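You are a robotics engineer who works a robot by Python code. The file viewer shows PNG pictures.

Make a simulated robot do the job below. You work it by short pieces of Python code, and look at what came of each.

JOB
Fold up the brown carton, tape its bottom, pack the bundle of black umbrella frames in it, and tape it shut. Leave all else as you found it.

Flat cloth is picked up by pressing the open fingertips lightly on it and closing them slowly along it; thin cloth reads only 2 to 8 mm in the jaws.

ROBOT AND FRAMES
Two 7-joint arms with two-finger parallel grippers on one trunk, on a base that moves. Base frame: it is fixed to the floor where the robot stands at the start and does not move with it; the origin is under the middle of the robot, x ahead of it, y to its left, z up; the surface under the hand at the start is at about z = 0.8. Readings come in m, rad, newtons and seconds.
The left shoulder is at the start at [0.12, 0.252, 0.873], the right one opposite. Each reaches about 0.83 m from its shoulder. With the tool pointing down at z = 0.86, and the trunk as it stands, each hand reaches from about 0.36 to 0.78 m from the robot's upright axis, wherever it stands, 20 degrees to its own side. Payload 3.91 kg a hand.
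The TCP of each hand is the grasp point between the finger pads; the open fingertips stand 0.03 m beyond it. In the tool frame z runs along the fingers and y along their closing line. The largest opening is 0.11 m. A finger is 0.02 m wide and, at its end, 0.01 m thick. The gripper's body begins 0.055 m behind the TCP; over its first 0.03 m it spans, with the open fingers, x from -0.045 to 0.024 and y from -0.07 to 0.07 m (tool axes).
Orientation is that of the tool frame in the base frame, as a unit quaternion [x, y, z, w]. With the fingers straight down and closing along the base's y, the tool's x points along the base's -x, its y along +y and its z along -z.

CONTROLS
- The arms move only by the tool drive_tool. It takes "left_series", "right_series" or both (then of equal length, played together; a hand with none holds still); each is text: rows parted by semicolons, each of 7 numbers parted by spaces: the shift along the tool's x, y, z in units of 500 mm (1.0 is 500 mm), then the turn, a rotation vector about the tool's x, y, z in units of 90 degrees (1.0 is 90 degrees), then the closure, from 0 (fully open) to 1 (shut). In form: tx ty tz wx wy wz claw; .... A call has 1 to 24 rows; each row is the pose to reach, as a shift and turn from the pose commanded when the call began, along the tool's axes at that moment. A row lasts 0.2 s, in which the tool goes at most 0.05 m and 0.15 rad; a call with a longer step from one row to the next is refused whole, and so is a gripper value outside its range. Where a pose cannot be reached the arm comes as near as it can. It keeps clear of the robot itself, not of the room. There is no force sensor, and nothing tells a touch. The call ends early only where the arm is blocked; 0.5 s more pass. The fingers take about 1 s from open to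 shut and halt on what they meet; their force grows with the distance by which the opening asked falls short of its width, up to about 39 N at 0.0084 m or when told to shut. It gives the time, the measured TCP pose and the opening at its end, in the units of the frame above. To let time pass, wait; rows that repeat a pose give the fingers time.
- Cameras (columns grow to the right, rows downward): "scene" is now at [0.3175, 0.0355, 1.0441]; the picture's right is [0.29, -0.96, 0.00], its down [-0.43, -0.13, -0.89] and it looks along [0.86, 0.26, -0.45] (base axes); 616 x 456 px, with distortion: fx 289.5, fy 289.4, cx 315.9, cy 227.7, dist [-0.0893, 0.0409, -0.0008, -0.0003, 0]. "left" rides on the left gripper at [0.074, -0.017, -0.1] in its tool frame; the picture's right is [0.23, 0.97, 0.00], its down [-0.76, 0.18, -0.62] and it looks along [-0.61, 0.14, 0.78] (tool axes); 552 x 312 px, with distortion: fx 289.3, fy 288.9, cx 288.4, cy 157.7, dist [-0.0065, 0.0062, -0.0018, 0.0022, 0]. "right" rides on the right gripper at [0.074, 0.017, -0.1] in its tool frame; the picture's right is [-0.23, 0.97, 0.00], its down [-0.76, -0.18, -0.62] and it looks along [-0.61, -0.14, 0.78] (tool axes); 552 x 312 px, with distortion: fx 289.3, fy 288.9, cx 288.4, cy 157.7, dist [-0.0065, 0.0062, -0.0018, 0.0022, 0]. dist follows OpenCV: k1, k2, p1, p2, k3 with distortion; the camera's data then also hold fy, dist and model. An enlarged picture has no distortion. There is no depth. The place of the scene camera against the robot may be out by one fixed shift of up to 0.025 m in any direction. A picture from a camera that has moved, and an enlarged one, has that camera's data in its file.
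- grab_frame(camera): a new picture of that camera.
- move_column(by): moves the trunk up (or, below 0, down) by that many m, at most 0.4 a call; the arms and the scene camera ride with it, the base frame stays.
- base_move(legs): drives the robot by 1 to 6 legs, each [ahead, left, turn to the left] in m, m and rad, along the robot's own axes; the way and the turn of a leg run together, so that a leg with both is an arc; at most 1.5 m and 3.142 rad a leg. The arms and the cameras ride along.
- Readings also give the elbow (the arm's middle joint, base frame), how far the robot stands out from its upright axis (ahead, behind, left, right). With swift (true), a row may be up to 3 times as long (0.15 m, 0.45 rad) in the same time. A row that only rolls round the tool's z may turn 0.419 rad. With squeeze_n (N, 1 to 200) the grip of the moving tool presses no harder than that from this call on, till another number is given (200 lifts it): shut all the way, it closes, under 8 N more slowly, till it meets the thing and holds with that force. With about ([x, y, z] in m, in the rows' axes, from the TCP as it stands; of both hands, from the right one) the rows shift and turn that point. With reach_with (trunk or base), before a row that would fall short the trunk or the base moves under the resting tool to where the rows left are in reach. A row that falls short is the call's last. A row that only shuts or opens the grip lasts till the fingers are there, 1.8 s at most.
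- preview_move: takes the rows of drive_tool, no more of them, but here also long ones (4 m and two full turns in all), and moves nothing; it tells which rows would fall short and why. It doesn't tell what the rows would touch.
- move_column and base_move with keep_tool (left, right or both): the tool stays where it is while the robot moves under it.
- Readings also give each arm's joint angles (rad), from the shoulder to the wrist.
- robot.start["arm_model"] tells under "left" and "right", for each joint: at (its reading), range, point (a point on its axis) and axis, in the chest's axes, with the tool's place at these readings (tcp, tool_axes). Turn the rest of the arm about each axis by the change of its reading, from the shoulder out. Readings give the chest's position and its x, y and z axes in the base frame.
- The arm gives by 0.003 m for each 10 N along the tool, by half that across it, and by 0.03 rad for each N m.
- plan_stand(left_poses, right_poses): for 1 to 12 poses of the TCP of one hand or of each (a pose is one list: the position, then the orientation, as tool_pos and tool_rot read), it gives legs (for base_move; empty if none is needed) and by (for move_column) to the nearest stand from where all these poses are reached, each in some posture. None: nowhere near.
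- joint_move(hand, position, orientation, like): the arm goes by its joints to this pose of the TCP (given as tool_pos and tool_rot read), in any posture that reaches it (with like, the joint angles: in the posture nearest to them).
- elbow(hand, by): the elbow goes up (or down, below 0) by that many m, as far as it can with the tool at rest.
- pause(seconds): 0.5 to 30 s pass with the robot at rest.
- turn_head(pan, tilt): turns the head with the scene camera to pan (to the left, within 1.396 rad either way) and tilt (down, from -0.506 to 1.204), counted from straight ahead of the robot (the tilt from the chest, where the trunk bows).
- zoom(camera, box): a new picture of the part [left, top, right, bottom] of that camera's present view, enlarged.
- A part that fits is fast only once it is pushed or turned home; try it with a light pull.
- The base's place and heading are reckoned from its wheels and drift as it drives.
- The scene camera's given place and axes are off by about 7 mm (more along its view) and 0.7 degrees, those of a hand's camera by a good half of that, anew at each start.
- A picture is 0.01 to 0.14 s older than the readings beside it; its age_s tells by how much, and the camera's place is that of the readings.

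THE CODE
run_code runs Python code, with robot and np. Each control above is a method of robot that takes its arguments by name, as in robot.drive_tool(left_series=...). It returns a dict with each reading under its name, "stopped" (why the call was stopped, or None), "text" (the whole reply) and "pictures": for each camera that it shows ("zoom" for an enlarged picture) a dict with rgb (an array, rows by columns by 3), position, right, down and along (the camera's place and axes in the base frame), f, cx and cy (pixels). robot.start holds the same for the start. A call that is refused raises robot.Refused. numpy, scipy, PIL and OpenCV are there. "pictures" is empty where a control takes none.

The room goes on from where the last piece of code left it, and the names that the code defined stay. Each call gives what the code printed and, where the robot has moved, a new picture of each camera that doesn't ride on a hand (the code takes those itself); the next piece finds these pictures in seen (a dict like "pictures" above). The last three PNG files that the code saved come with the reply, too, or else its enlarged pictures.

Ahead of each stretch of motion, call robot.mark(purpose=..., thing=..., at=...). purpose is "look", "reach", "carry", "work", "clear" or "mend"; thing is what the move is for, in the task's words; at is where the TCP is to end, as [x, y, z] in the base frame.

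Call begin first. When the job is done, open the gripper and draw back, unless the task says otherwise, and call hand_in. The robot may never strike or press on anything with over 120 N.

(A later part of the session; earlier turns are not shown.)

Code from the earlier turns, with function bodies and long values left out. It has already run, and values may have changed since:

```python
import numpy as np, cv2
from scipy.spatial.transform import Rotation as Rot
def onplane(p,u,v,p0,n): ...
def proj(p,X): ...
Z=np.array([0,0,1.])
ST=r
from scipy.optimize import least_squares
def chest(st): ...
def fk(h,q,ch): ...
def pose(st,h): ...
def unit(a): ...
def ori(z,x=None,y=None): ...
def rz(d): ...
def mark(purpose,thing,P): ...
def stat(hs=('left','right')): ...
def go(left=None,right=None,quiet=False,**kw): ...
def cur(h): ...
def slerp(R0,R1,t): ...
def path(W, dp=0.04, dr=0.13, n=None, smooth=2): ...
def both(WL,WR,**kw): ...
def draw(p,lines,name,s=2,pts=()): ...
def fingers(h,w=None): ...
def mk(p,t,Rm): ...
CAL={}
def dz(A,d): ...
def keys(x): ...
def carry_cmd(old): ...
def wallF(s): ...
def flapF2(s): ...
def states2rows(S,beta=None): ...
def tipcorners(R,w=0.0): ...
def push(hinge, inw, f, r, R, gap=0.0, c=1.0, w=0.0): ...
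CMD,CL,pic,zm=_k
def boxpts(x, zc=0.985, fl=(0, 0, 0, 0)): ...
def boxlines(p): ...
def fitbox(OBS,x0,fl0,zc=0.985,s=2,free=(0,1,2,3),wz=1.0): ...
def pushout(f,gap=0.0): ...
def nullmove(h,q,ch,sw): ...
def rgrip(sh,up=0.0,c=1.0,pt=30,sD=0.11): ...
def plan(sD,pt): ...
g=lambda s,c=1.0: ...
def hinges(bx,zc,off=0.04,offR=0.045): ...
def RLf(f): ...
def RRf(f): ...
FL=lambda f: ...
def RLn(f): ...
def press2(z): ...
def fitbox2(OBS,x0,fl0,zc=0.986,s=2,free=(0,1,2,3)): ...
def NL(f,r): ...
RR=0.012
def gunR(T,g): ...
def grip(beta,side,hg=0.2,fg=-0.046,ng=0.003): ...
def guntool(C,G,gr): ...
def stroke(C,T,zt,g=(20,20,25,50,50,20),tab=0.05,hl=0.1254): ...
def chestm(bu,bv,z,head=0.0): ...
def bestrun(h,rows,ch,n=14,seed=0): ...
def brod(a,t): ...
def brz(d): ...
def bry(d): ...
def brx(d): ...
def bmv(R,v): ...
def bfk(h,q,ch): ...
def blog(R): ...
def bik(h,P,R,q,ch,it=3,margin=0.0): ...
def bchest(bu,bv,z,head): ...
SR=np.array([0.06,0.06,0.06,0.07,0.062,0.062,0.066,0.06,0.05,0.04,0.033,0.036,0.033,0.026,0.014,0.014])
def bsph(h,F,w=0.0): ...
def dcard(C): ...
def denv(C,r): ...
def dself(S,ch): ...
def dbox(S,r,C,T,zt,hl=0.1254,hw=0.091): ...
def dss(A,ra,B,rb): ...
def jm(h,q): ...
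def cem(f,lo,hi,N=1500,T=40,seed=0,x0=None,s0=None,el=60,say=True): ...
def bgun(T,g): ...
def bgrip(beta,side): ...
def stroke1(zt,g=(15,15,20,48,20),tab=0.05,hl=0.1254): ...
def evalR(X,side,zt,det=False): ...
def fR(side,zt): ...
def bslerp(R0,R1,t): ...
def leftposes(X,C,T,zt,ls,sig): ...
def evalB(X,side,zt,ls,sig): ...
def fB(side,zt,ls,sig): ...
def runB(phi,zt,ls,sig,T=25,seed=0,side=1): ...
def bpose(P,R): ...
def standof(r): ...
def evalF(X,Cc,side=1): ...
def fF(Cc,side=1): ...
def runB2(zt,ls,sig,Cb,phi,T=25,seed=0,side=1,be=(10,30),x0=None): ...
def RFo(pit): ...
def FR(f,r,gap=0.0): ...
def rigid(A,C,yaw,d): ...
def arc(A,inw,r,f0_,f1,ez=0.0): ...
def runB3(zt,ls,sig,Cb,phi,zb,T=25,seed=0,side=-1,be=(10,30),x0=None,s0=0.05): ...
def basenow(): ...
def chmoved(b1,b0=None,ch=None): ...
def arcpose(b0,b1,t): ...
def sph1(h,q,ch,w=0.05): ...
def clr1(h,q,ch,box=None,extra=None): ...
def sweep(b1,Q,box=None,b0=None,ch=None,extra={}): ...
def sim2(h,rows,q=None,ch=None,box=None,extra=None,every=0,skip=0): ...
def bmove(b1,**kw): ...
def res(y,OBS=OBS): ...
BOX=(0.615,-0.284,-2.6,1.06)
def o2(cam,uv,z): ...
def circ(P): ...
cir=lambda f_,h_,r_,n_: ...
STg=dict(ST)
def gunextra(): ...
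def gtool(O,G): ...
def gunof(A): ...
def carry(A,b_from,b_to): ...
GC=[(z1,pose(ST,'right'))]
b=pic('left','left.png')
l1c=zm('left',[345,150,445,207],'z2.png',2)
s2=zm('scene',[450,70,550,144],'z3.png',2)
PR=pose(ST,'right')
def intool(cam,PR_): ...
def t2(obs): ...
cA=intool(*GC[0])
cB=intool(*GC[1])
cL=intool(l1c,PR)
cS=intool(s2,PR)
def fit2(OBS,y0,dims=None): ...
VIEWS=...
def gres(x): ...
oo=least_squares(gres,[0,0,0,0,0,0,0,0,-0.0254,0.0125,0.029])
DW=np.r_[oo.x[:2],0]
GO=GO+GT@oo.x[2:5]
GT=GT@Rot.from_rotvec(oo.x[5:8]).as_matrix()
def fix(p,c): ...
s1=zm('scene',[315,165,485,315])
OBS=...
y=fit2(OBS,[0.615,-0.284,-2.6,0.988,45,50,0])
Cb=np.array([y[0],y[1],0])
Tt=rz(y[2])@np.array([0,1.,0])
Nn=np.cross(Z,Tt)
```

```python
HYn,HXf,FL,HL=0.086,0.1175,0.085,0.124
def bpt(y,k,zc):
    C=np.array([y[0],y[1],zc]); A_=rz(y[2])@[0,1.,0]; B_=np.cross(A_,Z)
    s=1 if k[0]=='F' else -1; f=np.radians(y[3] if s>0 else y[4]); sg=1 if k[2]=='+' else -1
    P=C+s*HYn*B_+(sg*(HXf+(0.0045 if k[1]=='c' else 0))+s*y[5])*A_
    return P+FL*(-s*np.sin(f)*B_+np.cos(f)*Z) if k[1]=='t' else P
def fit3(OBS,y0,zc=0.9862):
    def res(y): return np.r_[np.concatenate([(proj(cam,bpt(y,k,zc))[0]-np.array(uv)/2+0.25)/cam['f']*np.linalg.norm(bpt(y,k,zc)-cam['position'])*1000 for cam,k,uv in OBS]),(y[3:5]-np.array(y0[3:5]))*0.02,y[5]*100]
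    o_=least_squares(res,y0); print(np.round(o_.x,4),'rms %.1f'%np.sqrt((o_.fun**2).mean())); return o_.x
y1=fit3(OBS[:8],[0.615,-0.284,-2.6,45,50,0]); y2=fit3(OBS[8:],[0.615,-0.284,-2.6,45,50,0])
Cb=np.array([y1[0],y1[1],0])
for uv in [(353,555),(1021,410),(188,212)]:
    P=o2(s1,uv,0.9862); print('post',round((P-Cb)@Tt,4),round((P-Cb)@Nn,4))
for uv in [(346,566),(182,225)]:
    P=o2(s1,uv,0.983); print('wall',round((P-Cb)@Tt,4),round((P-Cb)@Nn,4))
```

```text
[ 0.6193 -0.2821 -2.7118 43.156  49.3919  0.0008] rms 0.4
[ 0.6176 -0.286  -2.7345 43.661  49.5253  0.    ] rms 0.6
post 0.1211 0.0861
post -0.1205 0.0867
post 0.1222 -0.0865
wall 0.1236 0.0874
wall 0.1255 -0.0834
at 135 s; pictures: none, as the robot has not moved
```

```python
src='''
HL=0.1235
def seam(C,yaw,zc):
    global Cb,Tt,Nn,ZC,BOX
    Cb=np.array([C[0],C[1],0.]); Tt=rz(yaw)@np.array([0,1.,0]); Nn=np.cross(Z,Tt); ZC=zc; BOX=(C[0],C[1],yaw,zc+0.002)
def GP(s,z,g,n=0.0): return gtool(Cb+Tt*s+Nn*n+Z*z,gunR(Tt,g))
def Gwall(sg,d,g,itf): return GP(sg*(HL+RR-itf),ZC+0.0015-d,g)
def Gtop(s,g,itf): return GP(s,ZC+0.0015+RR-itf,g)
def Gcor(sg,th,g,ih,iv):
    a=np.radians(th); c,s=np.cos(a),np.sin(a)
    p1=np.array([HL-0.0015+(RR+0.0015)*c,ZC-0.003+(RR+0.0015)*s]); p2=np.array([HXf+RR*c,ZC+0.0015+RR*s]); p=p1 if p1@[c,s]>p2@[c,s] else p2
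    return GP(sg*(p[0]-ih*c),p[1]-iv*s,g)
def RAo(lam): return ori(-np.cos(np.radians(lam))*Z-np.sin(np.radians(lam))*Tt,y=-Nn)
def straddle(s,f,r,lam,ez=0.0,ew=0.0):
    a=np.radians(f); R=RAo(lam); lat=HYn-r*np.sin(a)+0.0015*np.cos(a); z=ZC+r*np.cos(a)+0.0015*np.sin(a)+ez
    tip=Cb+Tt*s+Z*(z+0.009*np.sin(np.radians(lam))); return (tip-0.03*R[:,2],R,float(np.clip(1-(2*lat+ew)/0.11,0,1)))
def holdB(s,lat,out,along,ez=0.0):
    z=unit(-Z-np.tan(np.radians(out))*Nn-np.tan(np.radians(along))*Tt); R=ori(z,x=-Z); k=tipcorners(R,0.0)
    tip=Cb+Tt*s+Nn*lat+Z*(ZC+0.0015-k[:,2].min()+ez); return (tip-0.03*R[:,2],R,1.0)
def pair(ql,qr,ch,wl=0.05):
    SL=sph1('left',ql,ch,wl); P,R,_,_=fk('left',ql,ch); SL=np.concatenate([SL,(P+0.02*R[:,2])[None,None]],1)
    S=sph1('right',qr,ch,0.022); P,R,_,_=fk('right',qr,ch); g=gunextra(); Gs=(P+g[0]@R.T)[None]
    return np.round([dss(SL,np.r_[SR,0.012],S,SR)[0],dss(SL,np.r_[SR,0.012],Gs,g[1])[0]],3)
'''
open('lib12.py','w').write(src); exec(src)
seam((0.6185,-0.284),-2.7,0.9862); ch=chest(ST)
sA,lam=0.045,28
AL=cur('left'); L0=straddle(sA,45,0.06,lam,0.02,0.008)
rl0=path([AL,dz(L0,[-0.01,0.03,0.06]),L0])
rl1=[straddle(sA,f,0.06,lam,ez) for f,ez in ((46,0.001),(58,-0.001),(70,-0.003),(80,-0.005),(90,-0.006))]
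AR=cur('right'); R0=Gwall(-1,0.057,8,-0.018)
rr0=path([AR,dz(R0,-0.025*Tt+0.11*Z),R0])
rr1=[Gwall(-1,0.057,8,0.0),Gwall(-1,0.057,8,0.005),Gwall(-1,0.04,8,0.005),Gwall(-1,0.02,8,0.005),Gcor(-1,0,8,0.005,0.003),Gcor(-1,35,10,0.005,0.003),Gcor(-1,70,12,0.005,0.003),Gtop(-0.108,14,0.003),Gtop(-0.085,16,0.003),Gtop(-0.06,17,0.003)]
QL=sim2('left',rl0+rl1,box=BOX); QR=sim2('right',rr0+rr1,box=BOX,extra=gunextra())
print([pair(QL[-1],q,ch).tolist() for q in QR[-11:]])
LB=holdB(0.06,0.055,75,46,-0.002)
rl2=path([rl1[-1],dz(rl1[-1],0.02*Z+0.005*Nn),(LB[0]+0.03*Z+0.01*Nn,slerp(rl1[-1][1],LB[1],0.8),1.0),dz(LB,0.012*Z),LB])
QL2=sim2('left',rl2,QL[-1],box=BOX,every=3); print(np.min([pair(q,QR[-1],ch) for q in QL2],0))
rr2=[Gtop(s,g,0.003) for s,g in ((-0.03,18),(0,19),(0.03,21),(0.06,24),(0.085,28),(0.105,33))]+[Gcor(1,th,g,0.005,0.003) for th,g in ((80,38),(45,43),(5,46))]+[Gwall(1,d,46,0.005) for d in (0.025,0.045,0.06)]+[Gwall(1,0.06,g,-0.004) for g in (38,30,22,15)]
QR2=sim2('right',rr2,QR[-1],box=BOX,extra=gunextra(),every=3); print([pair(QL2[-1],q,ch,0).tolist() for q in QR2])
```

```text
left n 14 [card wall table box self joint] [ 0.08   0.354  0.181 -0.005  0.136  0.305] err 0.0002 end q [ 1.32 -0.04 -1.03  0.98  1.11 -1.31 -0.41] sw 52
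right n 16 [card wall table box self joint] [ 0.336  0.06   0.103 -0.022  0.27   0.323] err 0.0001 end q [ 1.68  0.76 -1.41  1.92  0.61 -1.15 -2.33] sw 84
[[0.149, 0.175], [0.133, 0.158], [0.128, 0.153], [0.135, 0.148], [0.145, 0.144], [0.154, 0.143], [0.149, 0.141], [0.139, 0.132], [0.124, 0.12], [0.099, 0.097], [0.074, 0.072]]
0 [ 1.3   0.   -1.04  1.14  1.06 -1.3  -0.25] sw 53 [0.084 0.369 0.198 0.011 0.24  0.405] e 0.0000
3 [ 1.18  0.09 -1.1   1.51  0.67 -1.22  0.26] sw 53 [0.099 0.386 0.204 0.017 0.225 0.495] e 0.0000
6 [ 1.05  0.07 -1.16  1.69  0.19 -1.29  0.69] sw 49 [0.106 0.39  0.184 0.021 0.179 0.474] e 0.0000
9 [ 0.93 -0.02 -1.23  1.7  -0.28 -1.42  1.01] sw 44 [0.121 0.388 0.154 0.021 0.136 0.386] e 0.0000
12 [ 0.85 -0.12 -1.29  1.5  -0.64 -1.49  1.33] sw 40 [ 0.141  0.371  0.134 -0.002  0.124  0.282] e 0.0000
left n 13 [card wall table box self joint] [ 0.084  0.369  0.134 -0.002  0.124  0.282] err 0.0000 end q [ 0.85 -0.12 -1.29  1.5  -0.64 -1.49  1.33] sw 40
[0.067 0.073]
0 [ 1.68  0.69 -1.42  1.94  0.57 -1.23 -2.28] sw 84 [ 0.306  0.104  0.169 -0.018  0.249  0.572] e 0.0000
3 [ 1.71  0.39 -1.49  1.92  0.47 -1.49 -2.19] sw 87 [ 0.213  0.172  0.169 -0.018  0.191  0.52 ] e 0.0000
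6 [ 1.75  0.04 -1.62  1.75  0.4  -1.69 -2.22] sw 93 [ 0.124  0.274  0.169 -0.018  0.161  0.32 ] e 0.0000
9 [ 1.7  -0.1  -1.75  1.63  0.34 -1.72 -2.22] sw 97 [ 0.072  0.321  0.135 -0.021  0.149  0.285] e 0.0000
12 [ 1.65 -0.03 -1.73  1.68  0.31 -1.66 -2.12] sw 94 [ 0.076  0.297  0.1   -0.012  0.158  0.345] e 0.0000
15 [ 1.6   0.3  -1.54  1.88  0.37 -1.45 -1.98] sw 85 [ 0.152  0.198  0.1   -0.026  0.191  0.56 ] e 0.0000
right n 16 [card wall table box self joint] [ 0.06   0.104  0.1   -0.026  0.147  0.275] err 0.0000 end q [ 1.6   0.3  -1.54  1.88  0.37 -1.45 -1.98] sw 85
[[0.133, 0.075], [0.129, 0.052], [0.125, 0.034], [0.116, 0.026], [0.106, 0.03], [0.1, 0.039], [0.091, 0.047], [0.078, 0.054], [0.069, 0.057], [0.053, 0.06], [0.037, 0.061], [0.025, 0.063], [0.038, 0.059], [0.05, 0.047], [0.057, 0.036], [0.062, 0.026]]
at 135 s; pictures: none, as the robot has not moved
```

```python
rl0,rr0=both([AL,dz(L0,[-0.01,0.03,0.06]),L0],[AR,dz(R0,-0.025*Tt+0.11*Z),R0])
mark('reach','long bottom flaps and end wall of the carton, with the tape gun',R0[0])
go(left=rl0,right=rr0)
s1=zm('scene',[315,110,515,310],'z1.png',2); b=pic('left','left.png'); c=pic('right','right.png')
def gunlines():
    O,G=gunof(pose(ST,'right')); cir=lambda f_,h_,r_,n_:[O+G@[f_+r_*np.cos(t),h_+r_*np.sin(t),n_] for t in np.linspace(0,2*np.pi,17)]
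    return [cir(0,0,RR,0.0255),cir(0,0,RR,-0.0255),cir(-0.0589,0.1076,0.0535,0.0245),[O+G@[-0.0254,0.012,n_] for n_ in (-0.025,0.025)]]
def toplines(): return [[Cb+Tt*a_*HL+Nn*b_*(HYn+0.0015)+Z*ZC for a_,b_ in ((1,1),(1,-1),(-1,-1),(-1,1),(1,1))],[Cb+Tt*a_*HL+Z*ZC for a_ in (-1,1)]]
draw(s1,gunlines()+toplines()+fingers('left'),'z1.png')
```

```text
left P [ 0.6213 -0.222   1.0805] err mm [0.  3.  0.1] deg [-0.  -0.   0.2] w 0.0971 q [ 1.41 -0.04 -0.98  1.03  1.14 -1.42 -0.36] sw 52 clr [0.099 0.346 0.292 0.361]
right P [ 0.6068 -0.4363  1.1403] err mm [ 1.8  0.4 -0.3] deg [-0.  -0.2 -0. ] w 0.0218 q [ 1.52  0.97 -1.37  1.72  0.75 -0.72 -2.5 ] sw 84 clr [0.43  0.059 0.325 0.506]
t 138.1 chest [0.1123 0.062  1.2577] out [0.664, 0.28, 0.316, 0.583]
at 138 s; pictures: scene, left.png, right.png, z1.png
```

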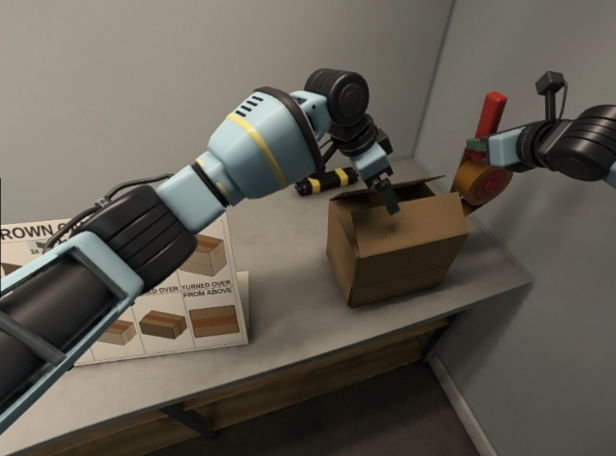

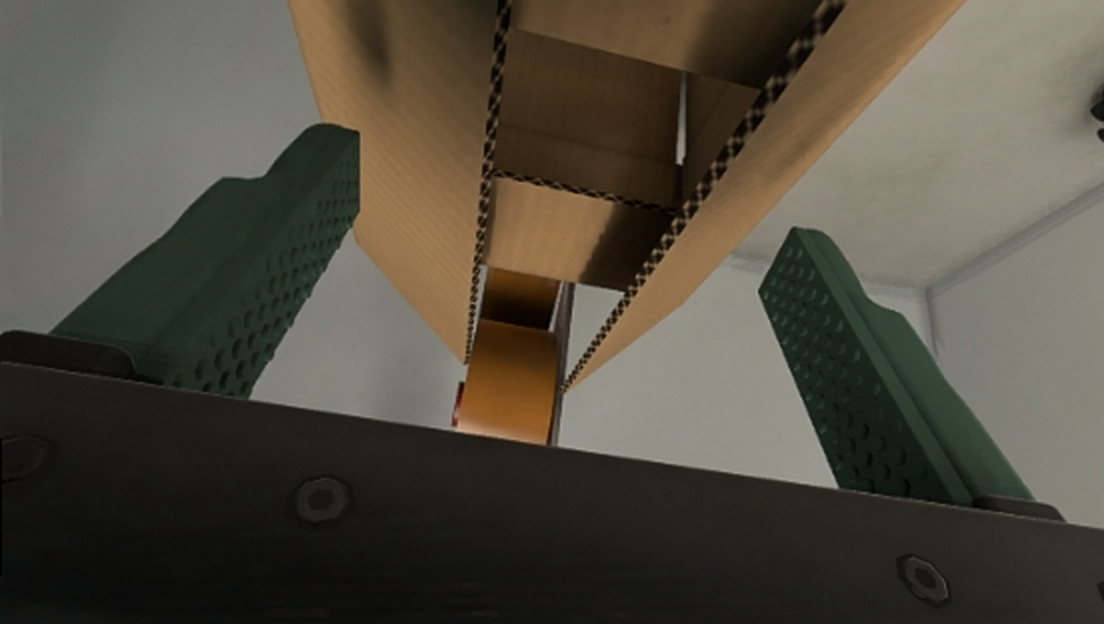

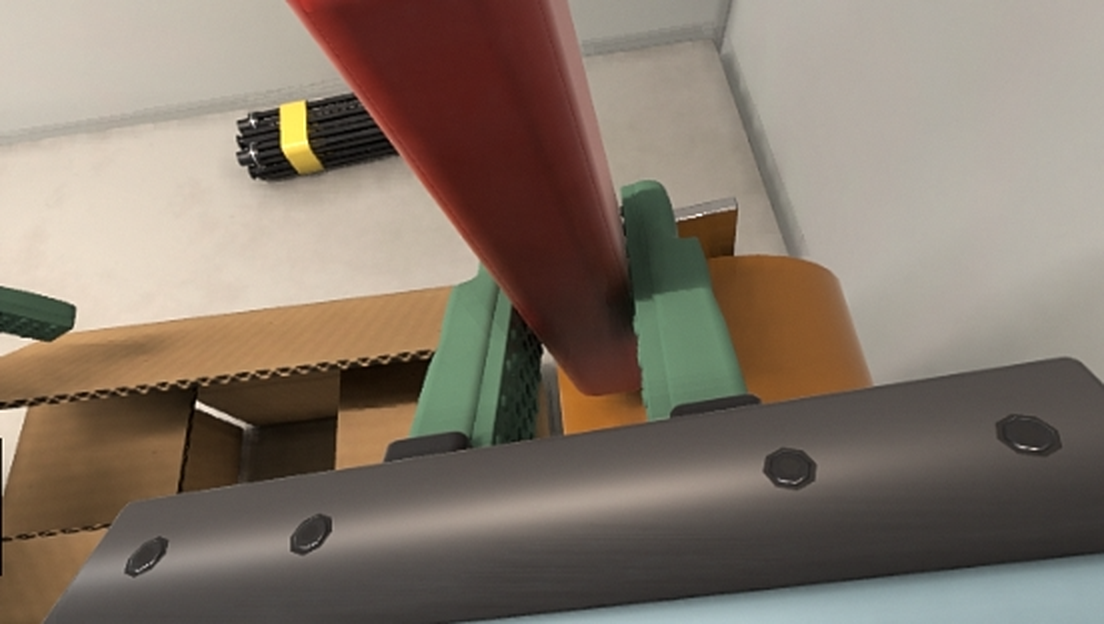

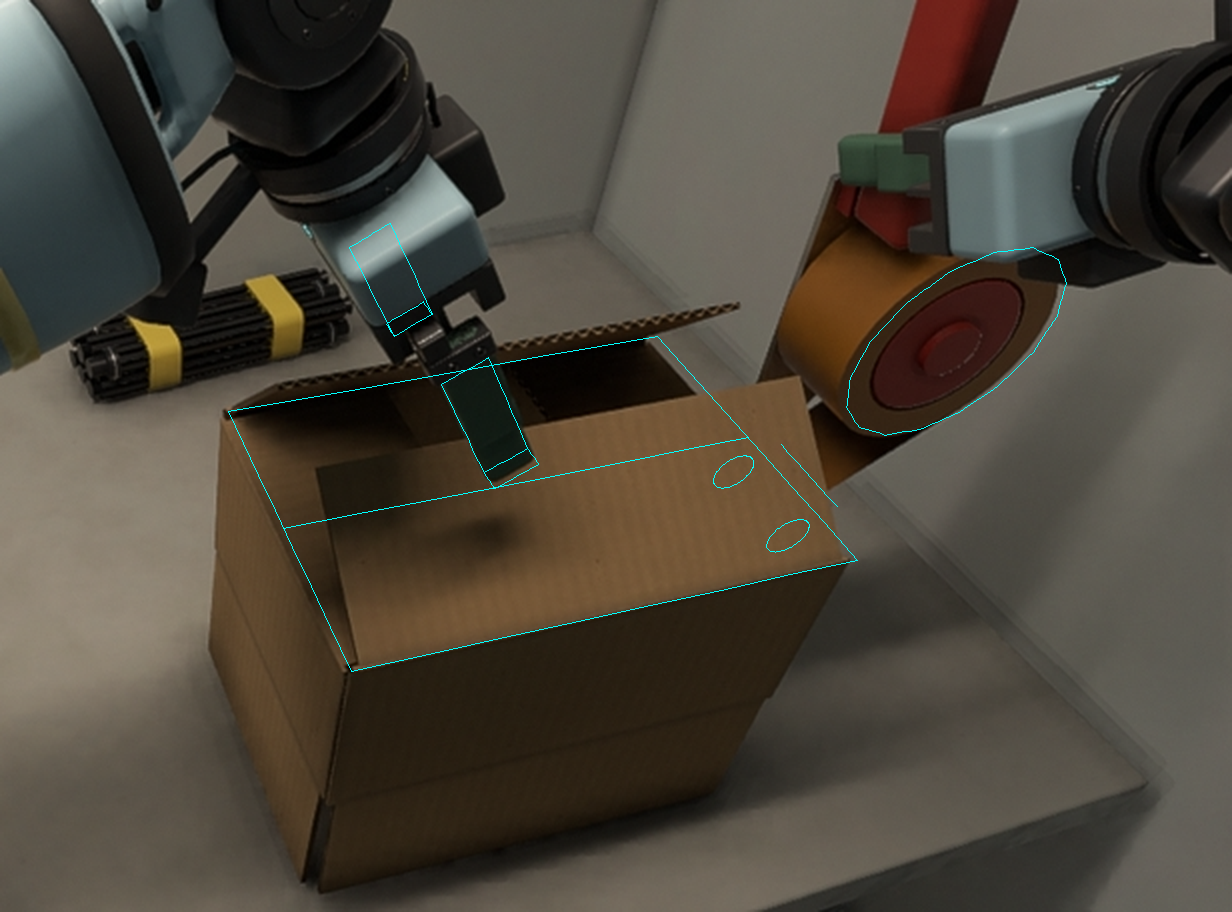

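```python
mark('work','long bottom flaps of the carton',rl1[-1][0])
go(left=rl1)
s1=zm('scene',[315,110,515,310]); b=pic('left'); c=pic('right')
draw(s1,gunlines()+toplines()+fingers('left'),'z1.png'); draw(b,gunlines()+toplines(),'left.png'); draw(c,toplines(),'right.png')
```

```text
left P [ 0.6191 -0.2229  1.0186] err mm [-2.2  2.   6.2] deg [-0.6 -0.1 -0.3] w 0.0527 q [ 1.31 -0.04 -1.    1.    1.1  -1.32 -0.41] sw 50 clr [0.076 0.348 0.25  0.359]
t 139.8 chest [0.1104 0.0629 1.2577] out [0.664, 0.28, 0.316, 0.583]
at 140 s; pictures: scene, z1.png, left.png, right.png
```

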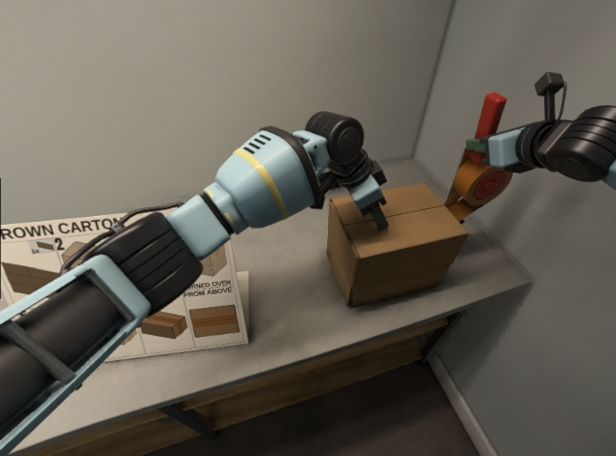

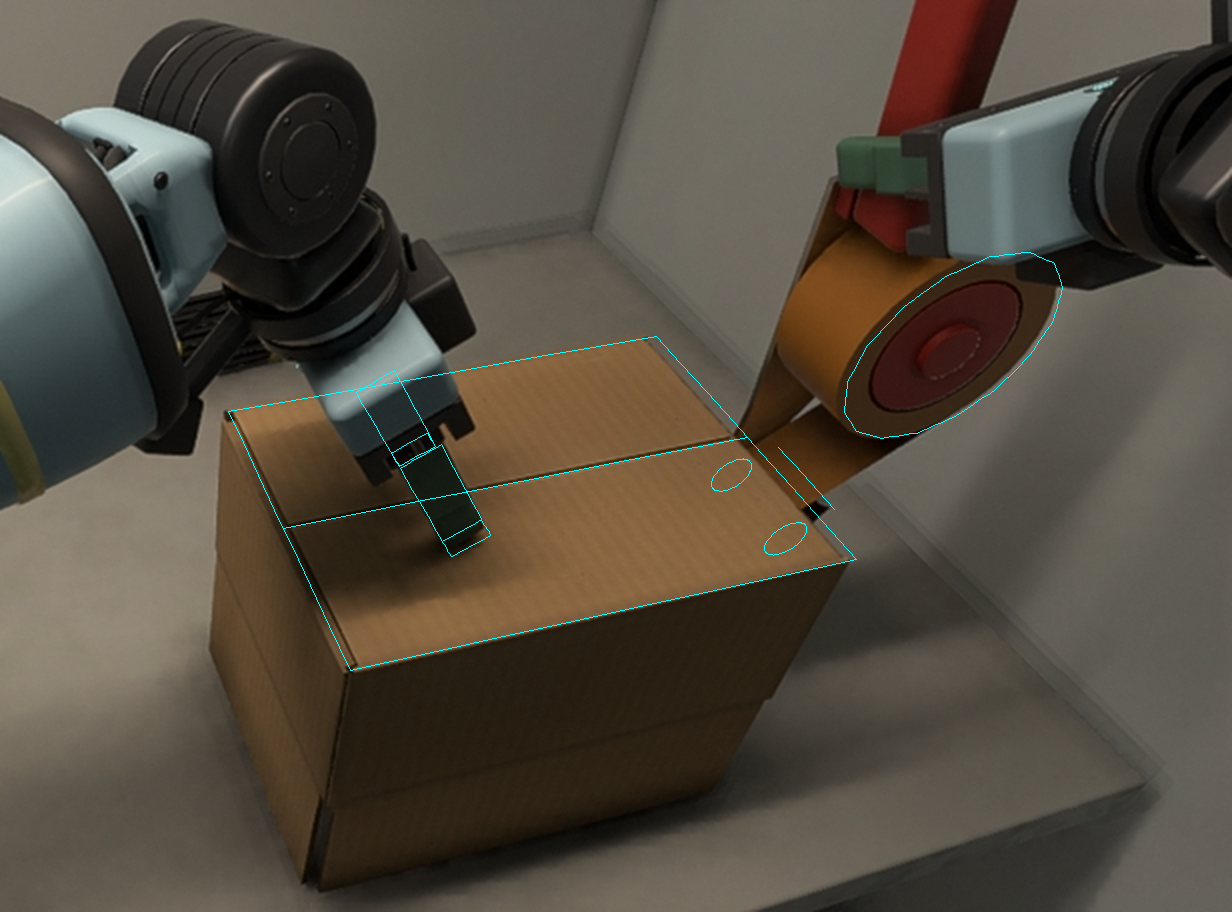

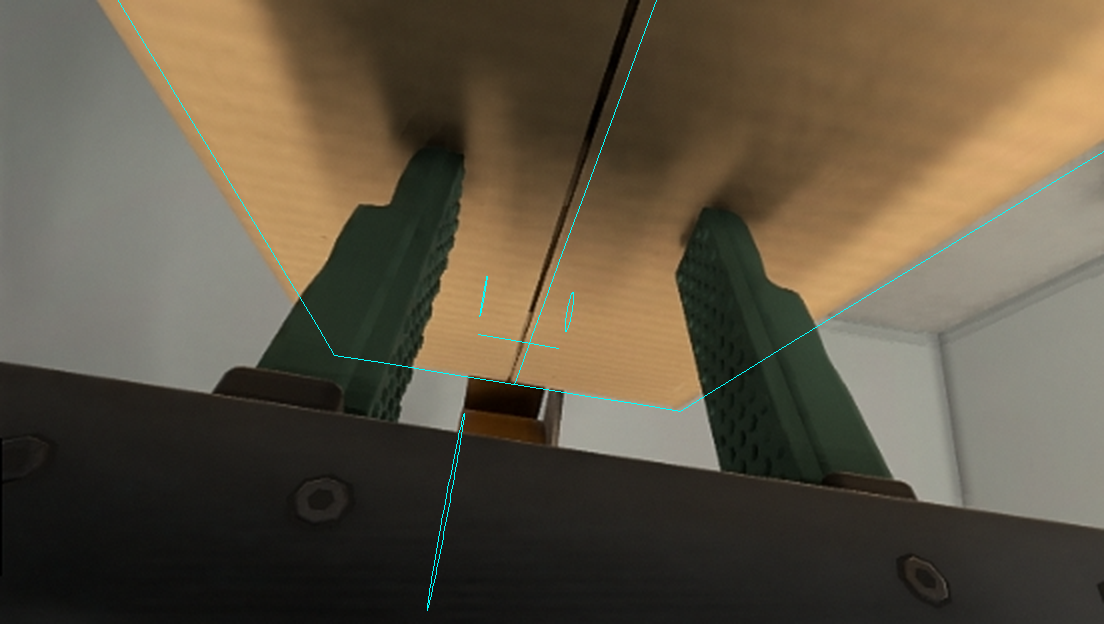

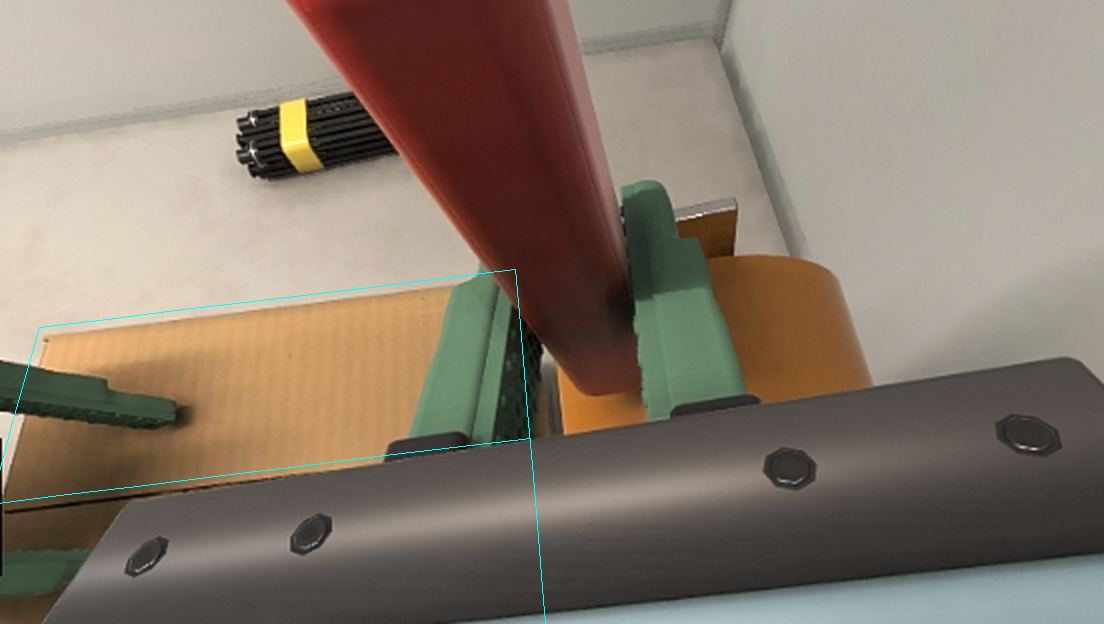

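```python
stat(('right',))
seam((0.6165,-0.2835),-2.7,0.9862)
rows=[Gwall(-1,0.057,8,-0.004),Gwall(-1,0.057,8,0.005)]
mark('work','tape, on the end wall of the carton',rows[-1][0])
go(right=rows); stat(('left',))
def gst():
    O,G=gunof(pose(ST,'right')); print('roller s %.4f n %.4f z %.4f  gamma %.1f'%((O-Cb)@Tt,(O-Cb)@Nn,O[2],np.degrees(np.arctan2(G[:,1]@Tt,G[2,1]))))
gst()
s1=zm('scene',[400,150,515,240]); b=pic('left'); c=pic('right','right.png')
draw(s1,gunlines()+toplines(),'z1.png')
```

```text
right P [ 0.6059 -0.4358  1.1386] err mm [ 0.9  0.9 -2. ] deg [-0.  -0.2 -0. ] w 0.0218 q [ 1.51  0.97 -1.37  1.72  0.75 -0.72 -2.5 ] sw 84 clr [0.429 0.06  0.325 0.506]
t 139.8 chest [0.1104 0.0629 1.2577] out [0.664, 0.28, 0.316, 0.583]
right P [ 0.6049 -0.4132  1.1406] err mm [ 0.8 -0.  -0. ] deg [-0.8 -0.2 -0.2] w 0.0218 q [ 1.5   0.96 -1.36  1.78  0.68 -0.78 -2.44] sw 84 clr [0.409 0.061 0.325 0.567]
t 140.6 chest [0.1105 0.0627 1.2576] out [0.654, 0.28, 0.316, 0.58]
left P [ 0.6191 -0.2229  1.0185] err mm [-2.2  2.   6.1] deg [-0.6 -0.1 -0.2] w 0.0527 q [ 1.31 -0.04 -1.    1.    1.1  -1.33 -0.41] sw 50 clr [0.075 0.348 0.25  0.359]
t 140.6 chest [0.1105 0.0627 1.2576] out [0.654, 0.28, 0.316, 0.58]
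roller s -0.1333 n -0.0015 z 0.9307  gamma 8.8
at 141 s; pictures: scene, right.png, z1.png
```

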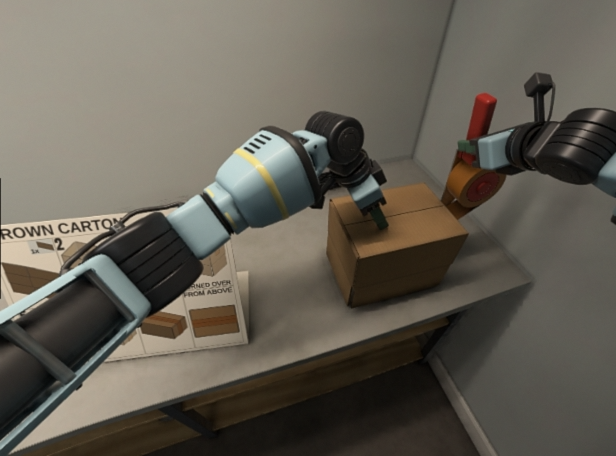

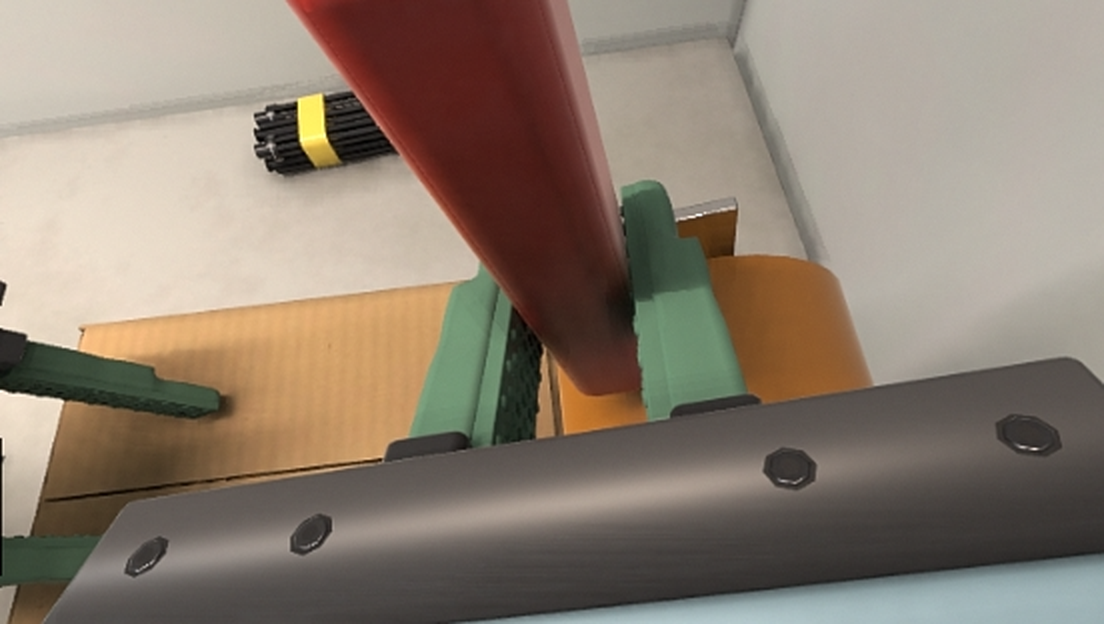

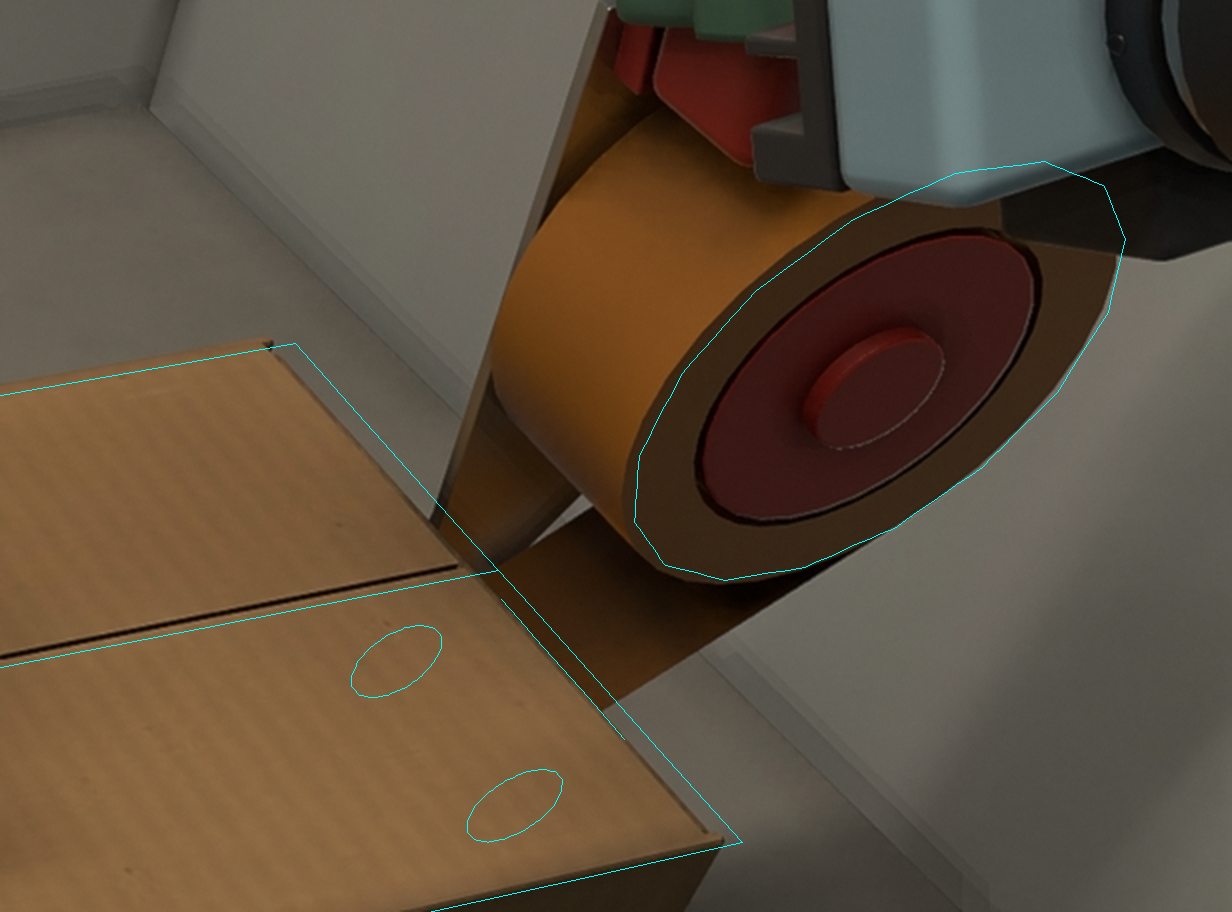

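```python
sh=0.002*Tt
rows=[dz(r_,sh) for r_ in [Gwall(-1,0.057,7,0.0065),Gwall(-1,0.044,7,0.0065),Gwall(-1,0.03,7,0.0065),Gwall(-1,0.016,7.5,0.0065),Gcor(-1,0,8,0.0065,0.003),Gcor(-1,30,9,0.006,0.003),Gcor(-1,60,10,0.005,0.003),Gcor(-1,90,12,0.005,0.003),Gtop(-0.1,13,0.003),Gtop(-0.085,14,0.003)]]
mark('work','tape, along the bottom seam of the carton',rows[-1][0])
go(right=rows); stat(('left',)); gst()
s1=zm('scene',[380,150,515,255],'z1.png',2); b=pic('left','left.png'); c=pic('right','right.png')
```

```text
right P [ 0.6059 -0.3421  1.2084] err mm [-1.4  1.8  3. ] deg [-0.1 -0.6  0. ] w 0.0218 q [ 1.66  0.84 -1.38  1.89  0.66 -1.06 -2.38] sw 83 clr [0.36  0.076 0.388 0.619]
t 143.1 chest [0.1092 0.0635 1.2584] out [0.631, 0.28, 0.316, 0.55]
left P [ 0.6191 -0.2229  1.0185] err mm [-2.2  2.   6.1] deg [-0.5 -0.3 -0.1] w 0.0527 q [ 1.31 -0.04 -1.    0.99  1.1  -1.32 -0.42] sw 50 clr [0.077 0.348 0.25  0.357]
t 143.1 chest [0.1092 0.0635 1.2584] out [0.631, 0.28, 0.316, 0.55]
roller s -0.0816 n -0.0007 z 0.9998  gamma 14.1
at 143 s; pictures: scene, z1.png, left.png, right.png
```

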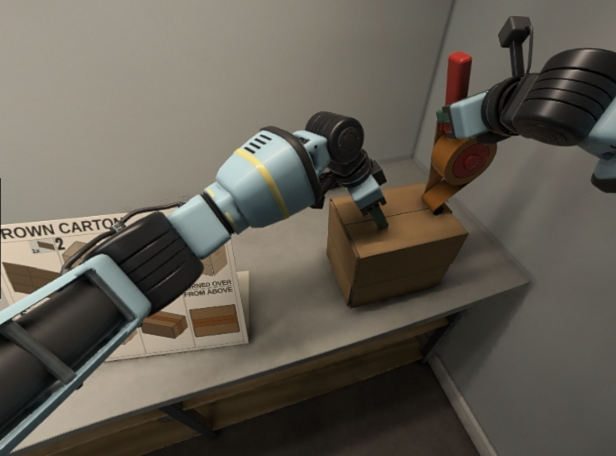

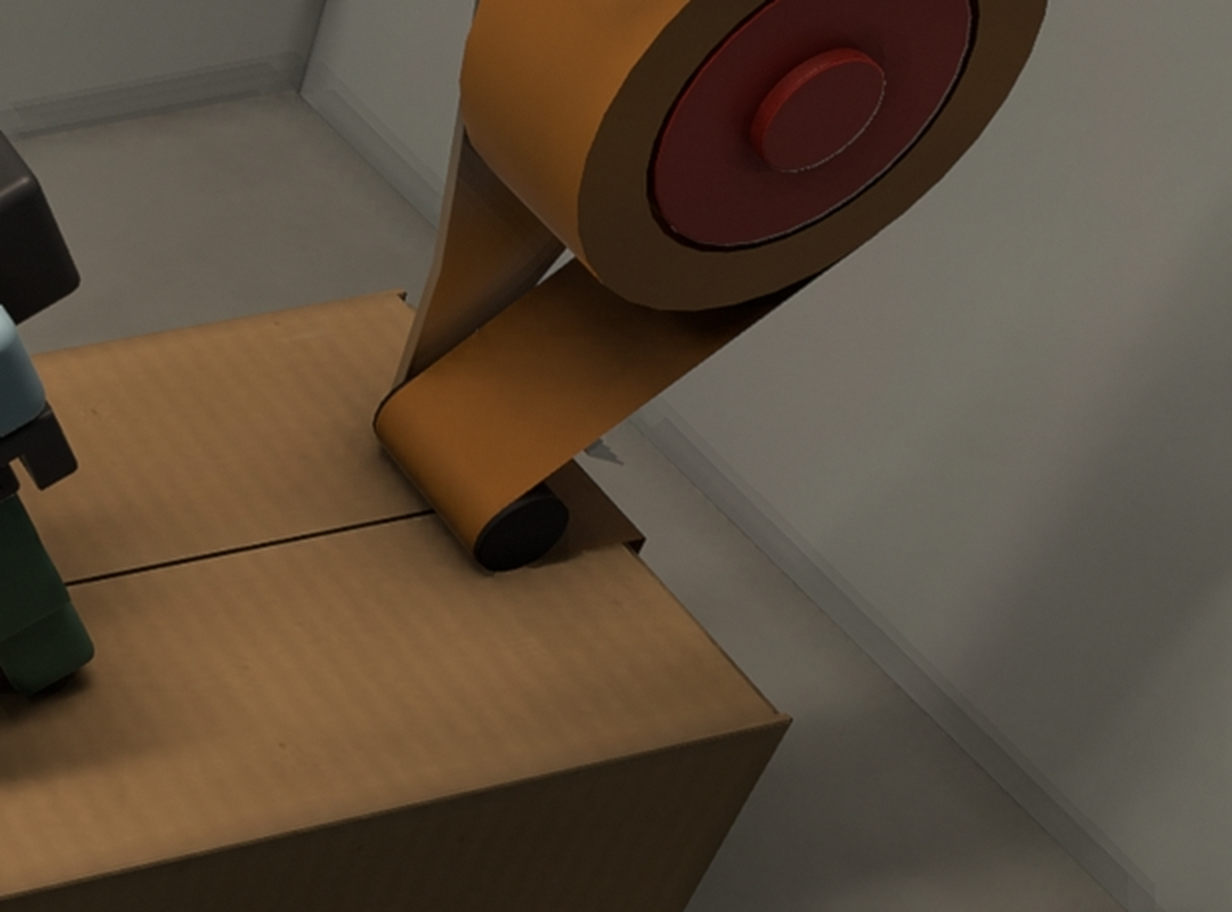

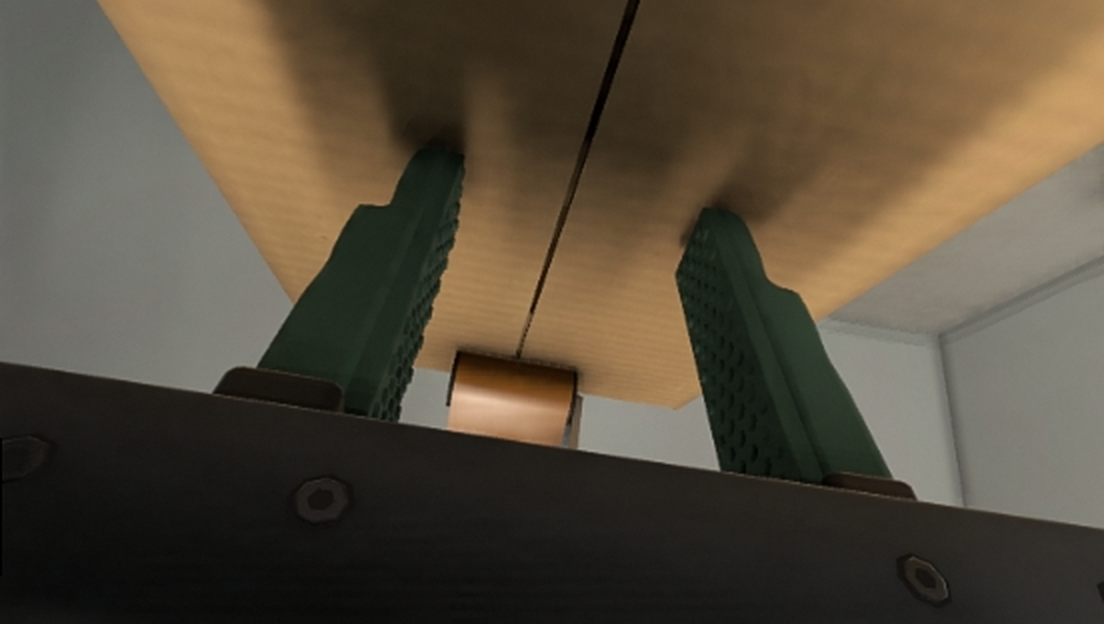

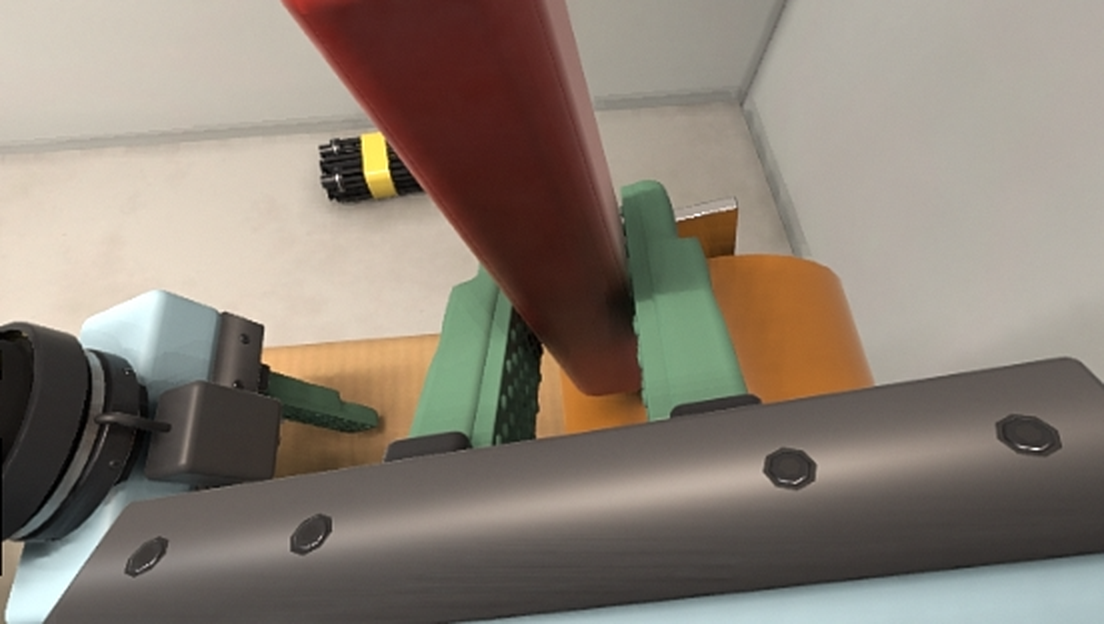

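```python
s2=zm('scene',[420,192,468,228],'z1.png',2); l2=zm('left',[200,150,320,218],'z2.png',2)
draw(s2,gunlines()+toplines(),'z3.png')
```

```text
at 143 s; pictures: z1.png, z2.png, z3.png
```

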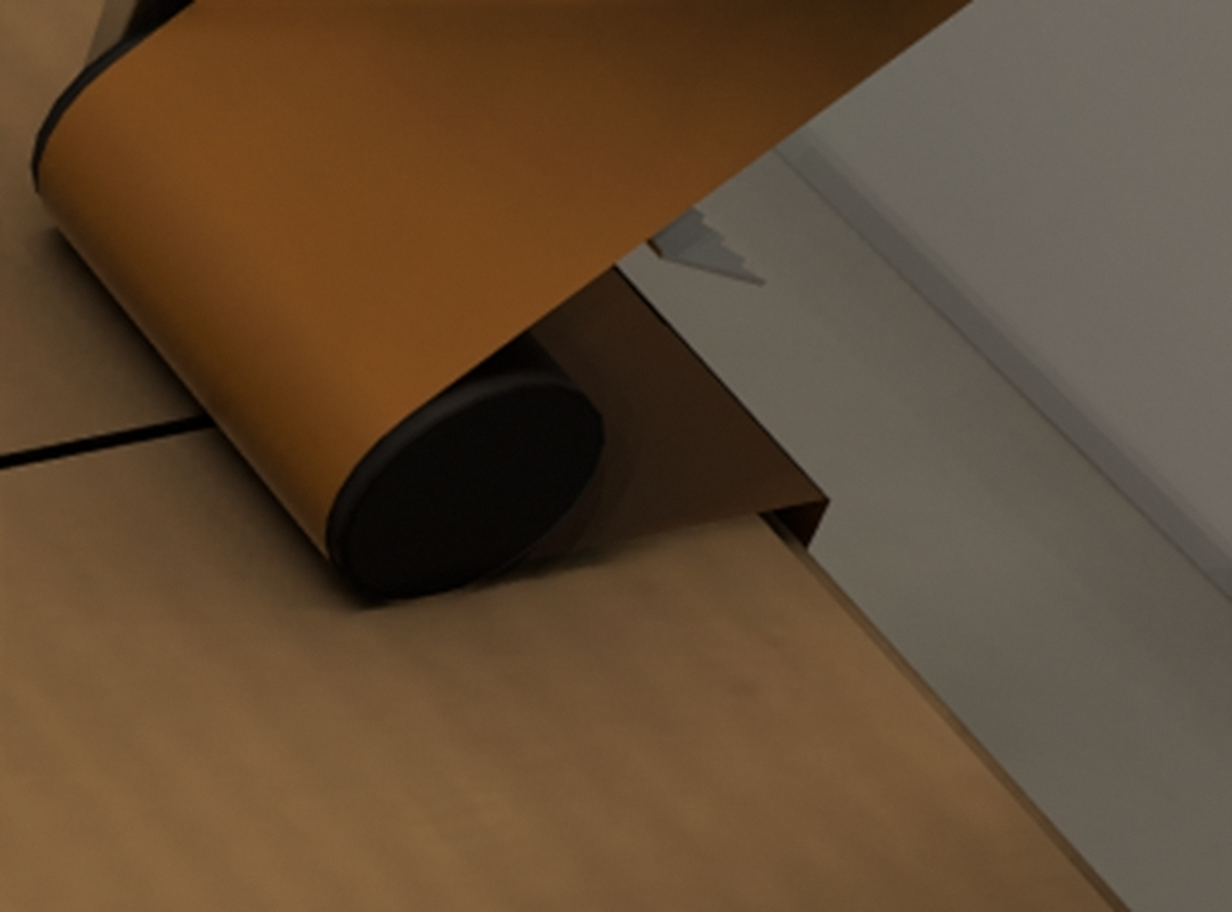

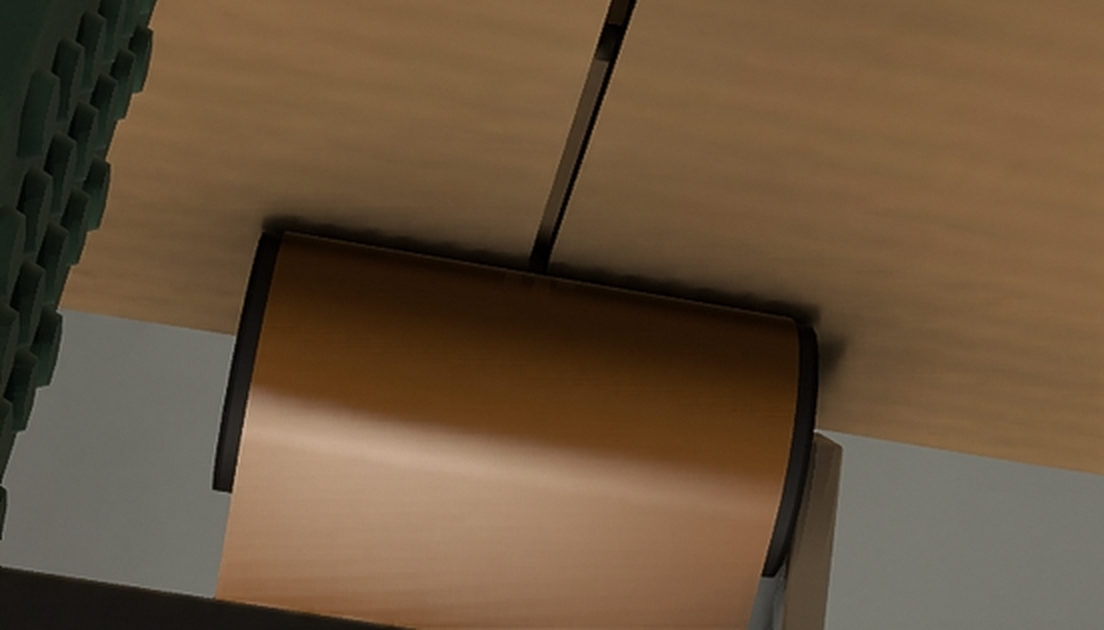

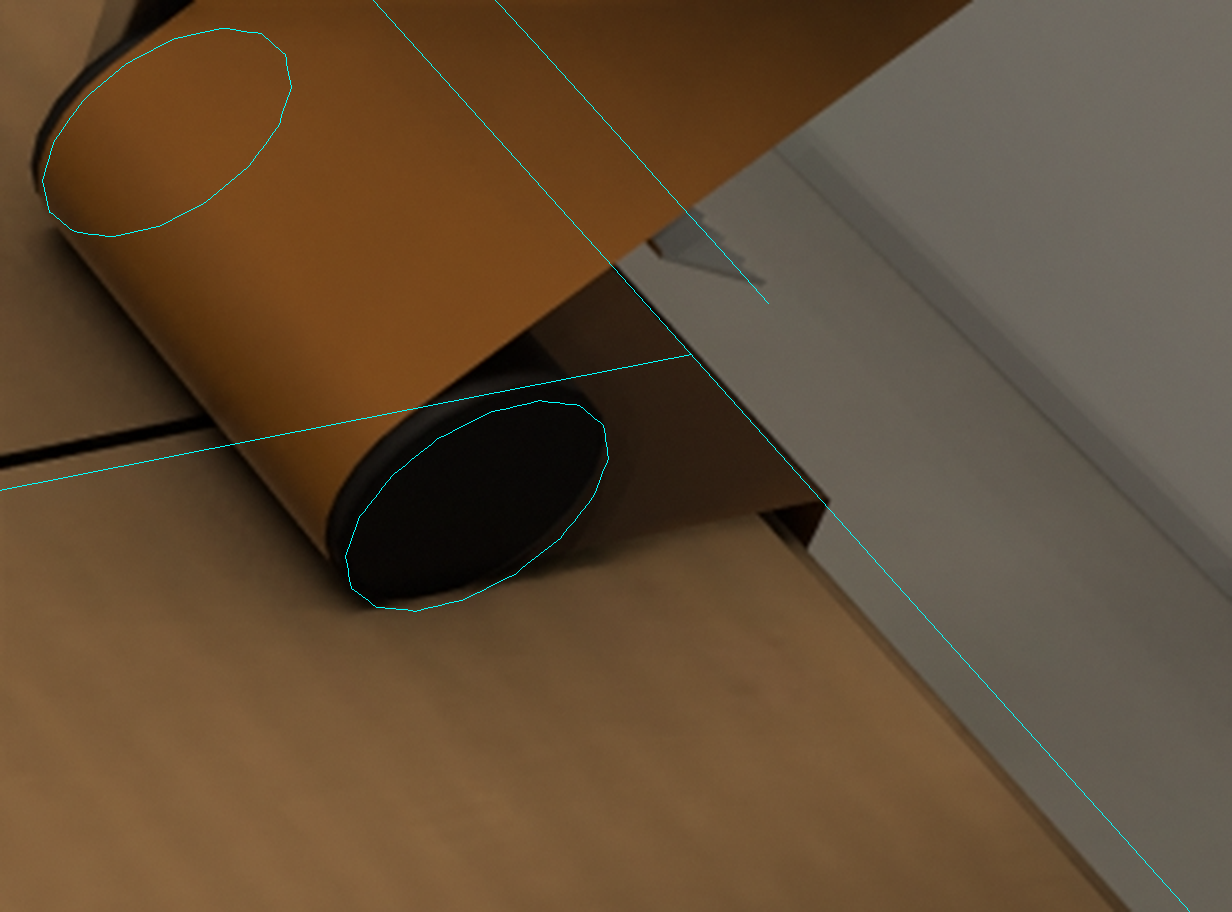

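```python
rows=[Gtop(s,g,0.003) for s,g in ((-0.062,14.5),(-0.04,15))]
go(right=rows); gst()
AL=cur('left'); L1=dz(AL,0.02*Z+0.004*Nn)
mark('reach','near long flap of the carton, beside the tape',LB[0])
go(left=[dz(AL,0.009*Z),L1]); stat(('right',)); gst()
s1=zm('scene',[315,140,515,310],'z1.png',2); b=pic('left','left.png')
```

```text
right P [ 0.6091 -0.2943  1.2076] err mm [-0.4  3.   2.6] deg [-0.2 -0.3 -0. ] w 0.0218 q [ 1.66  0.74 -1.39  1.93  0.61 -1.17 -2.3 ] sw 83 clr [0.319 0.092 0.388 0.579]
t 143.9 chest [0.1096 0.0637 1.2583] out [0.617, 0.28, 0.316, 0.523]
roller s -0.0378 n -0.0005 z 0.9994  gamma 15.2
left P [ 0.6179 -0.2237  1.0331] err mm [0.7 1.  0.7] deg [-0.  -0.1 -0.1] w 0.052 q [ 1.33 -0.04 -1.    1.02  1.1  -1.36 -0.39] sw 51 clr [0.081 0.351 0.265 0.361]
t 145.3 chest [0.1109 0.0645 1.2581] out [0.617, 0.28, 0.316, 0.524]
right P [ 0.6099 -0.2967  1.2086] err mm [0.4 0.5 3.6] deg [-0.  -0.2  0.1] w 0.0218 q [ 1.66  0.74 -1.38  1.93  0.61 -1.17 -2.3 ] sw 83 clr [0.319 0.092 0.388 0.579]
t 145.3 chest [0.1109 0.0645 1.2581] out [0.617, 0.28, 0.316, 0.524]
roller s -0.0395 n -0.0012 z 1.0003  gamma 15.0
at 145 s; pictures: scene, z1.png, left.png
```

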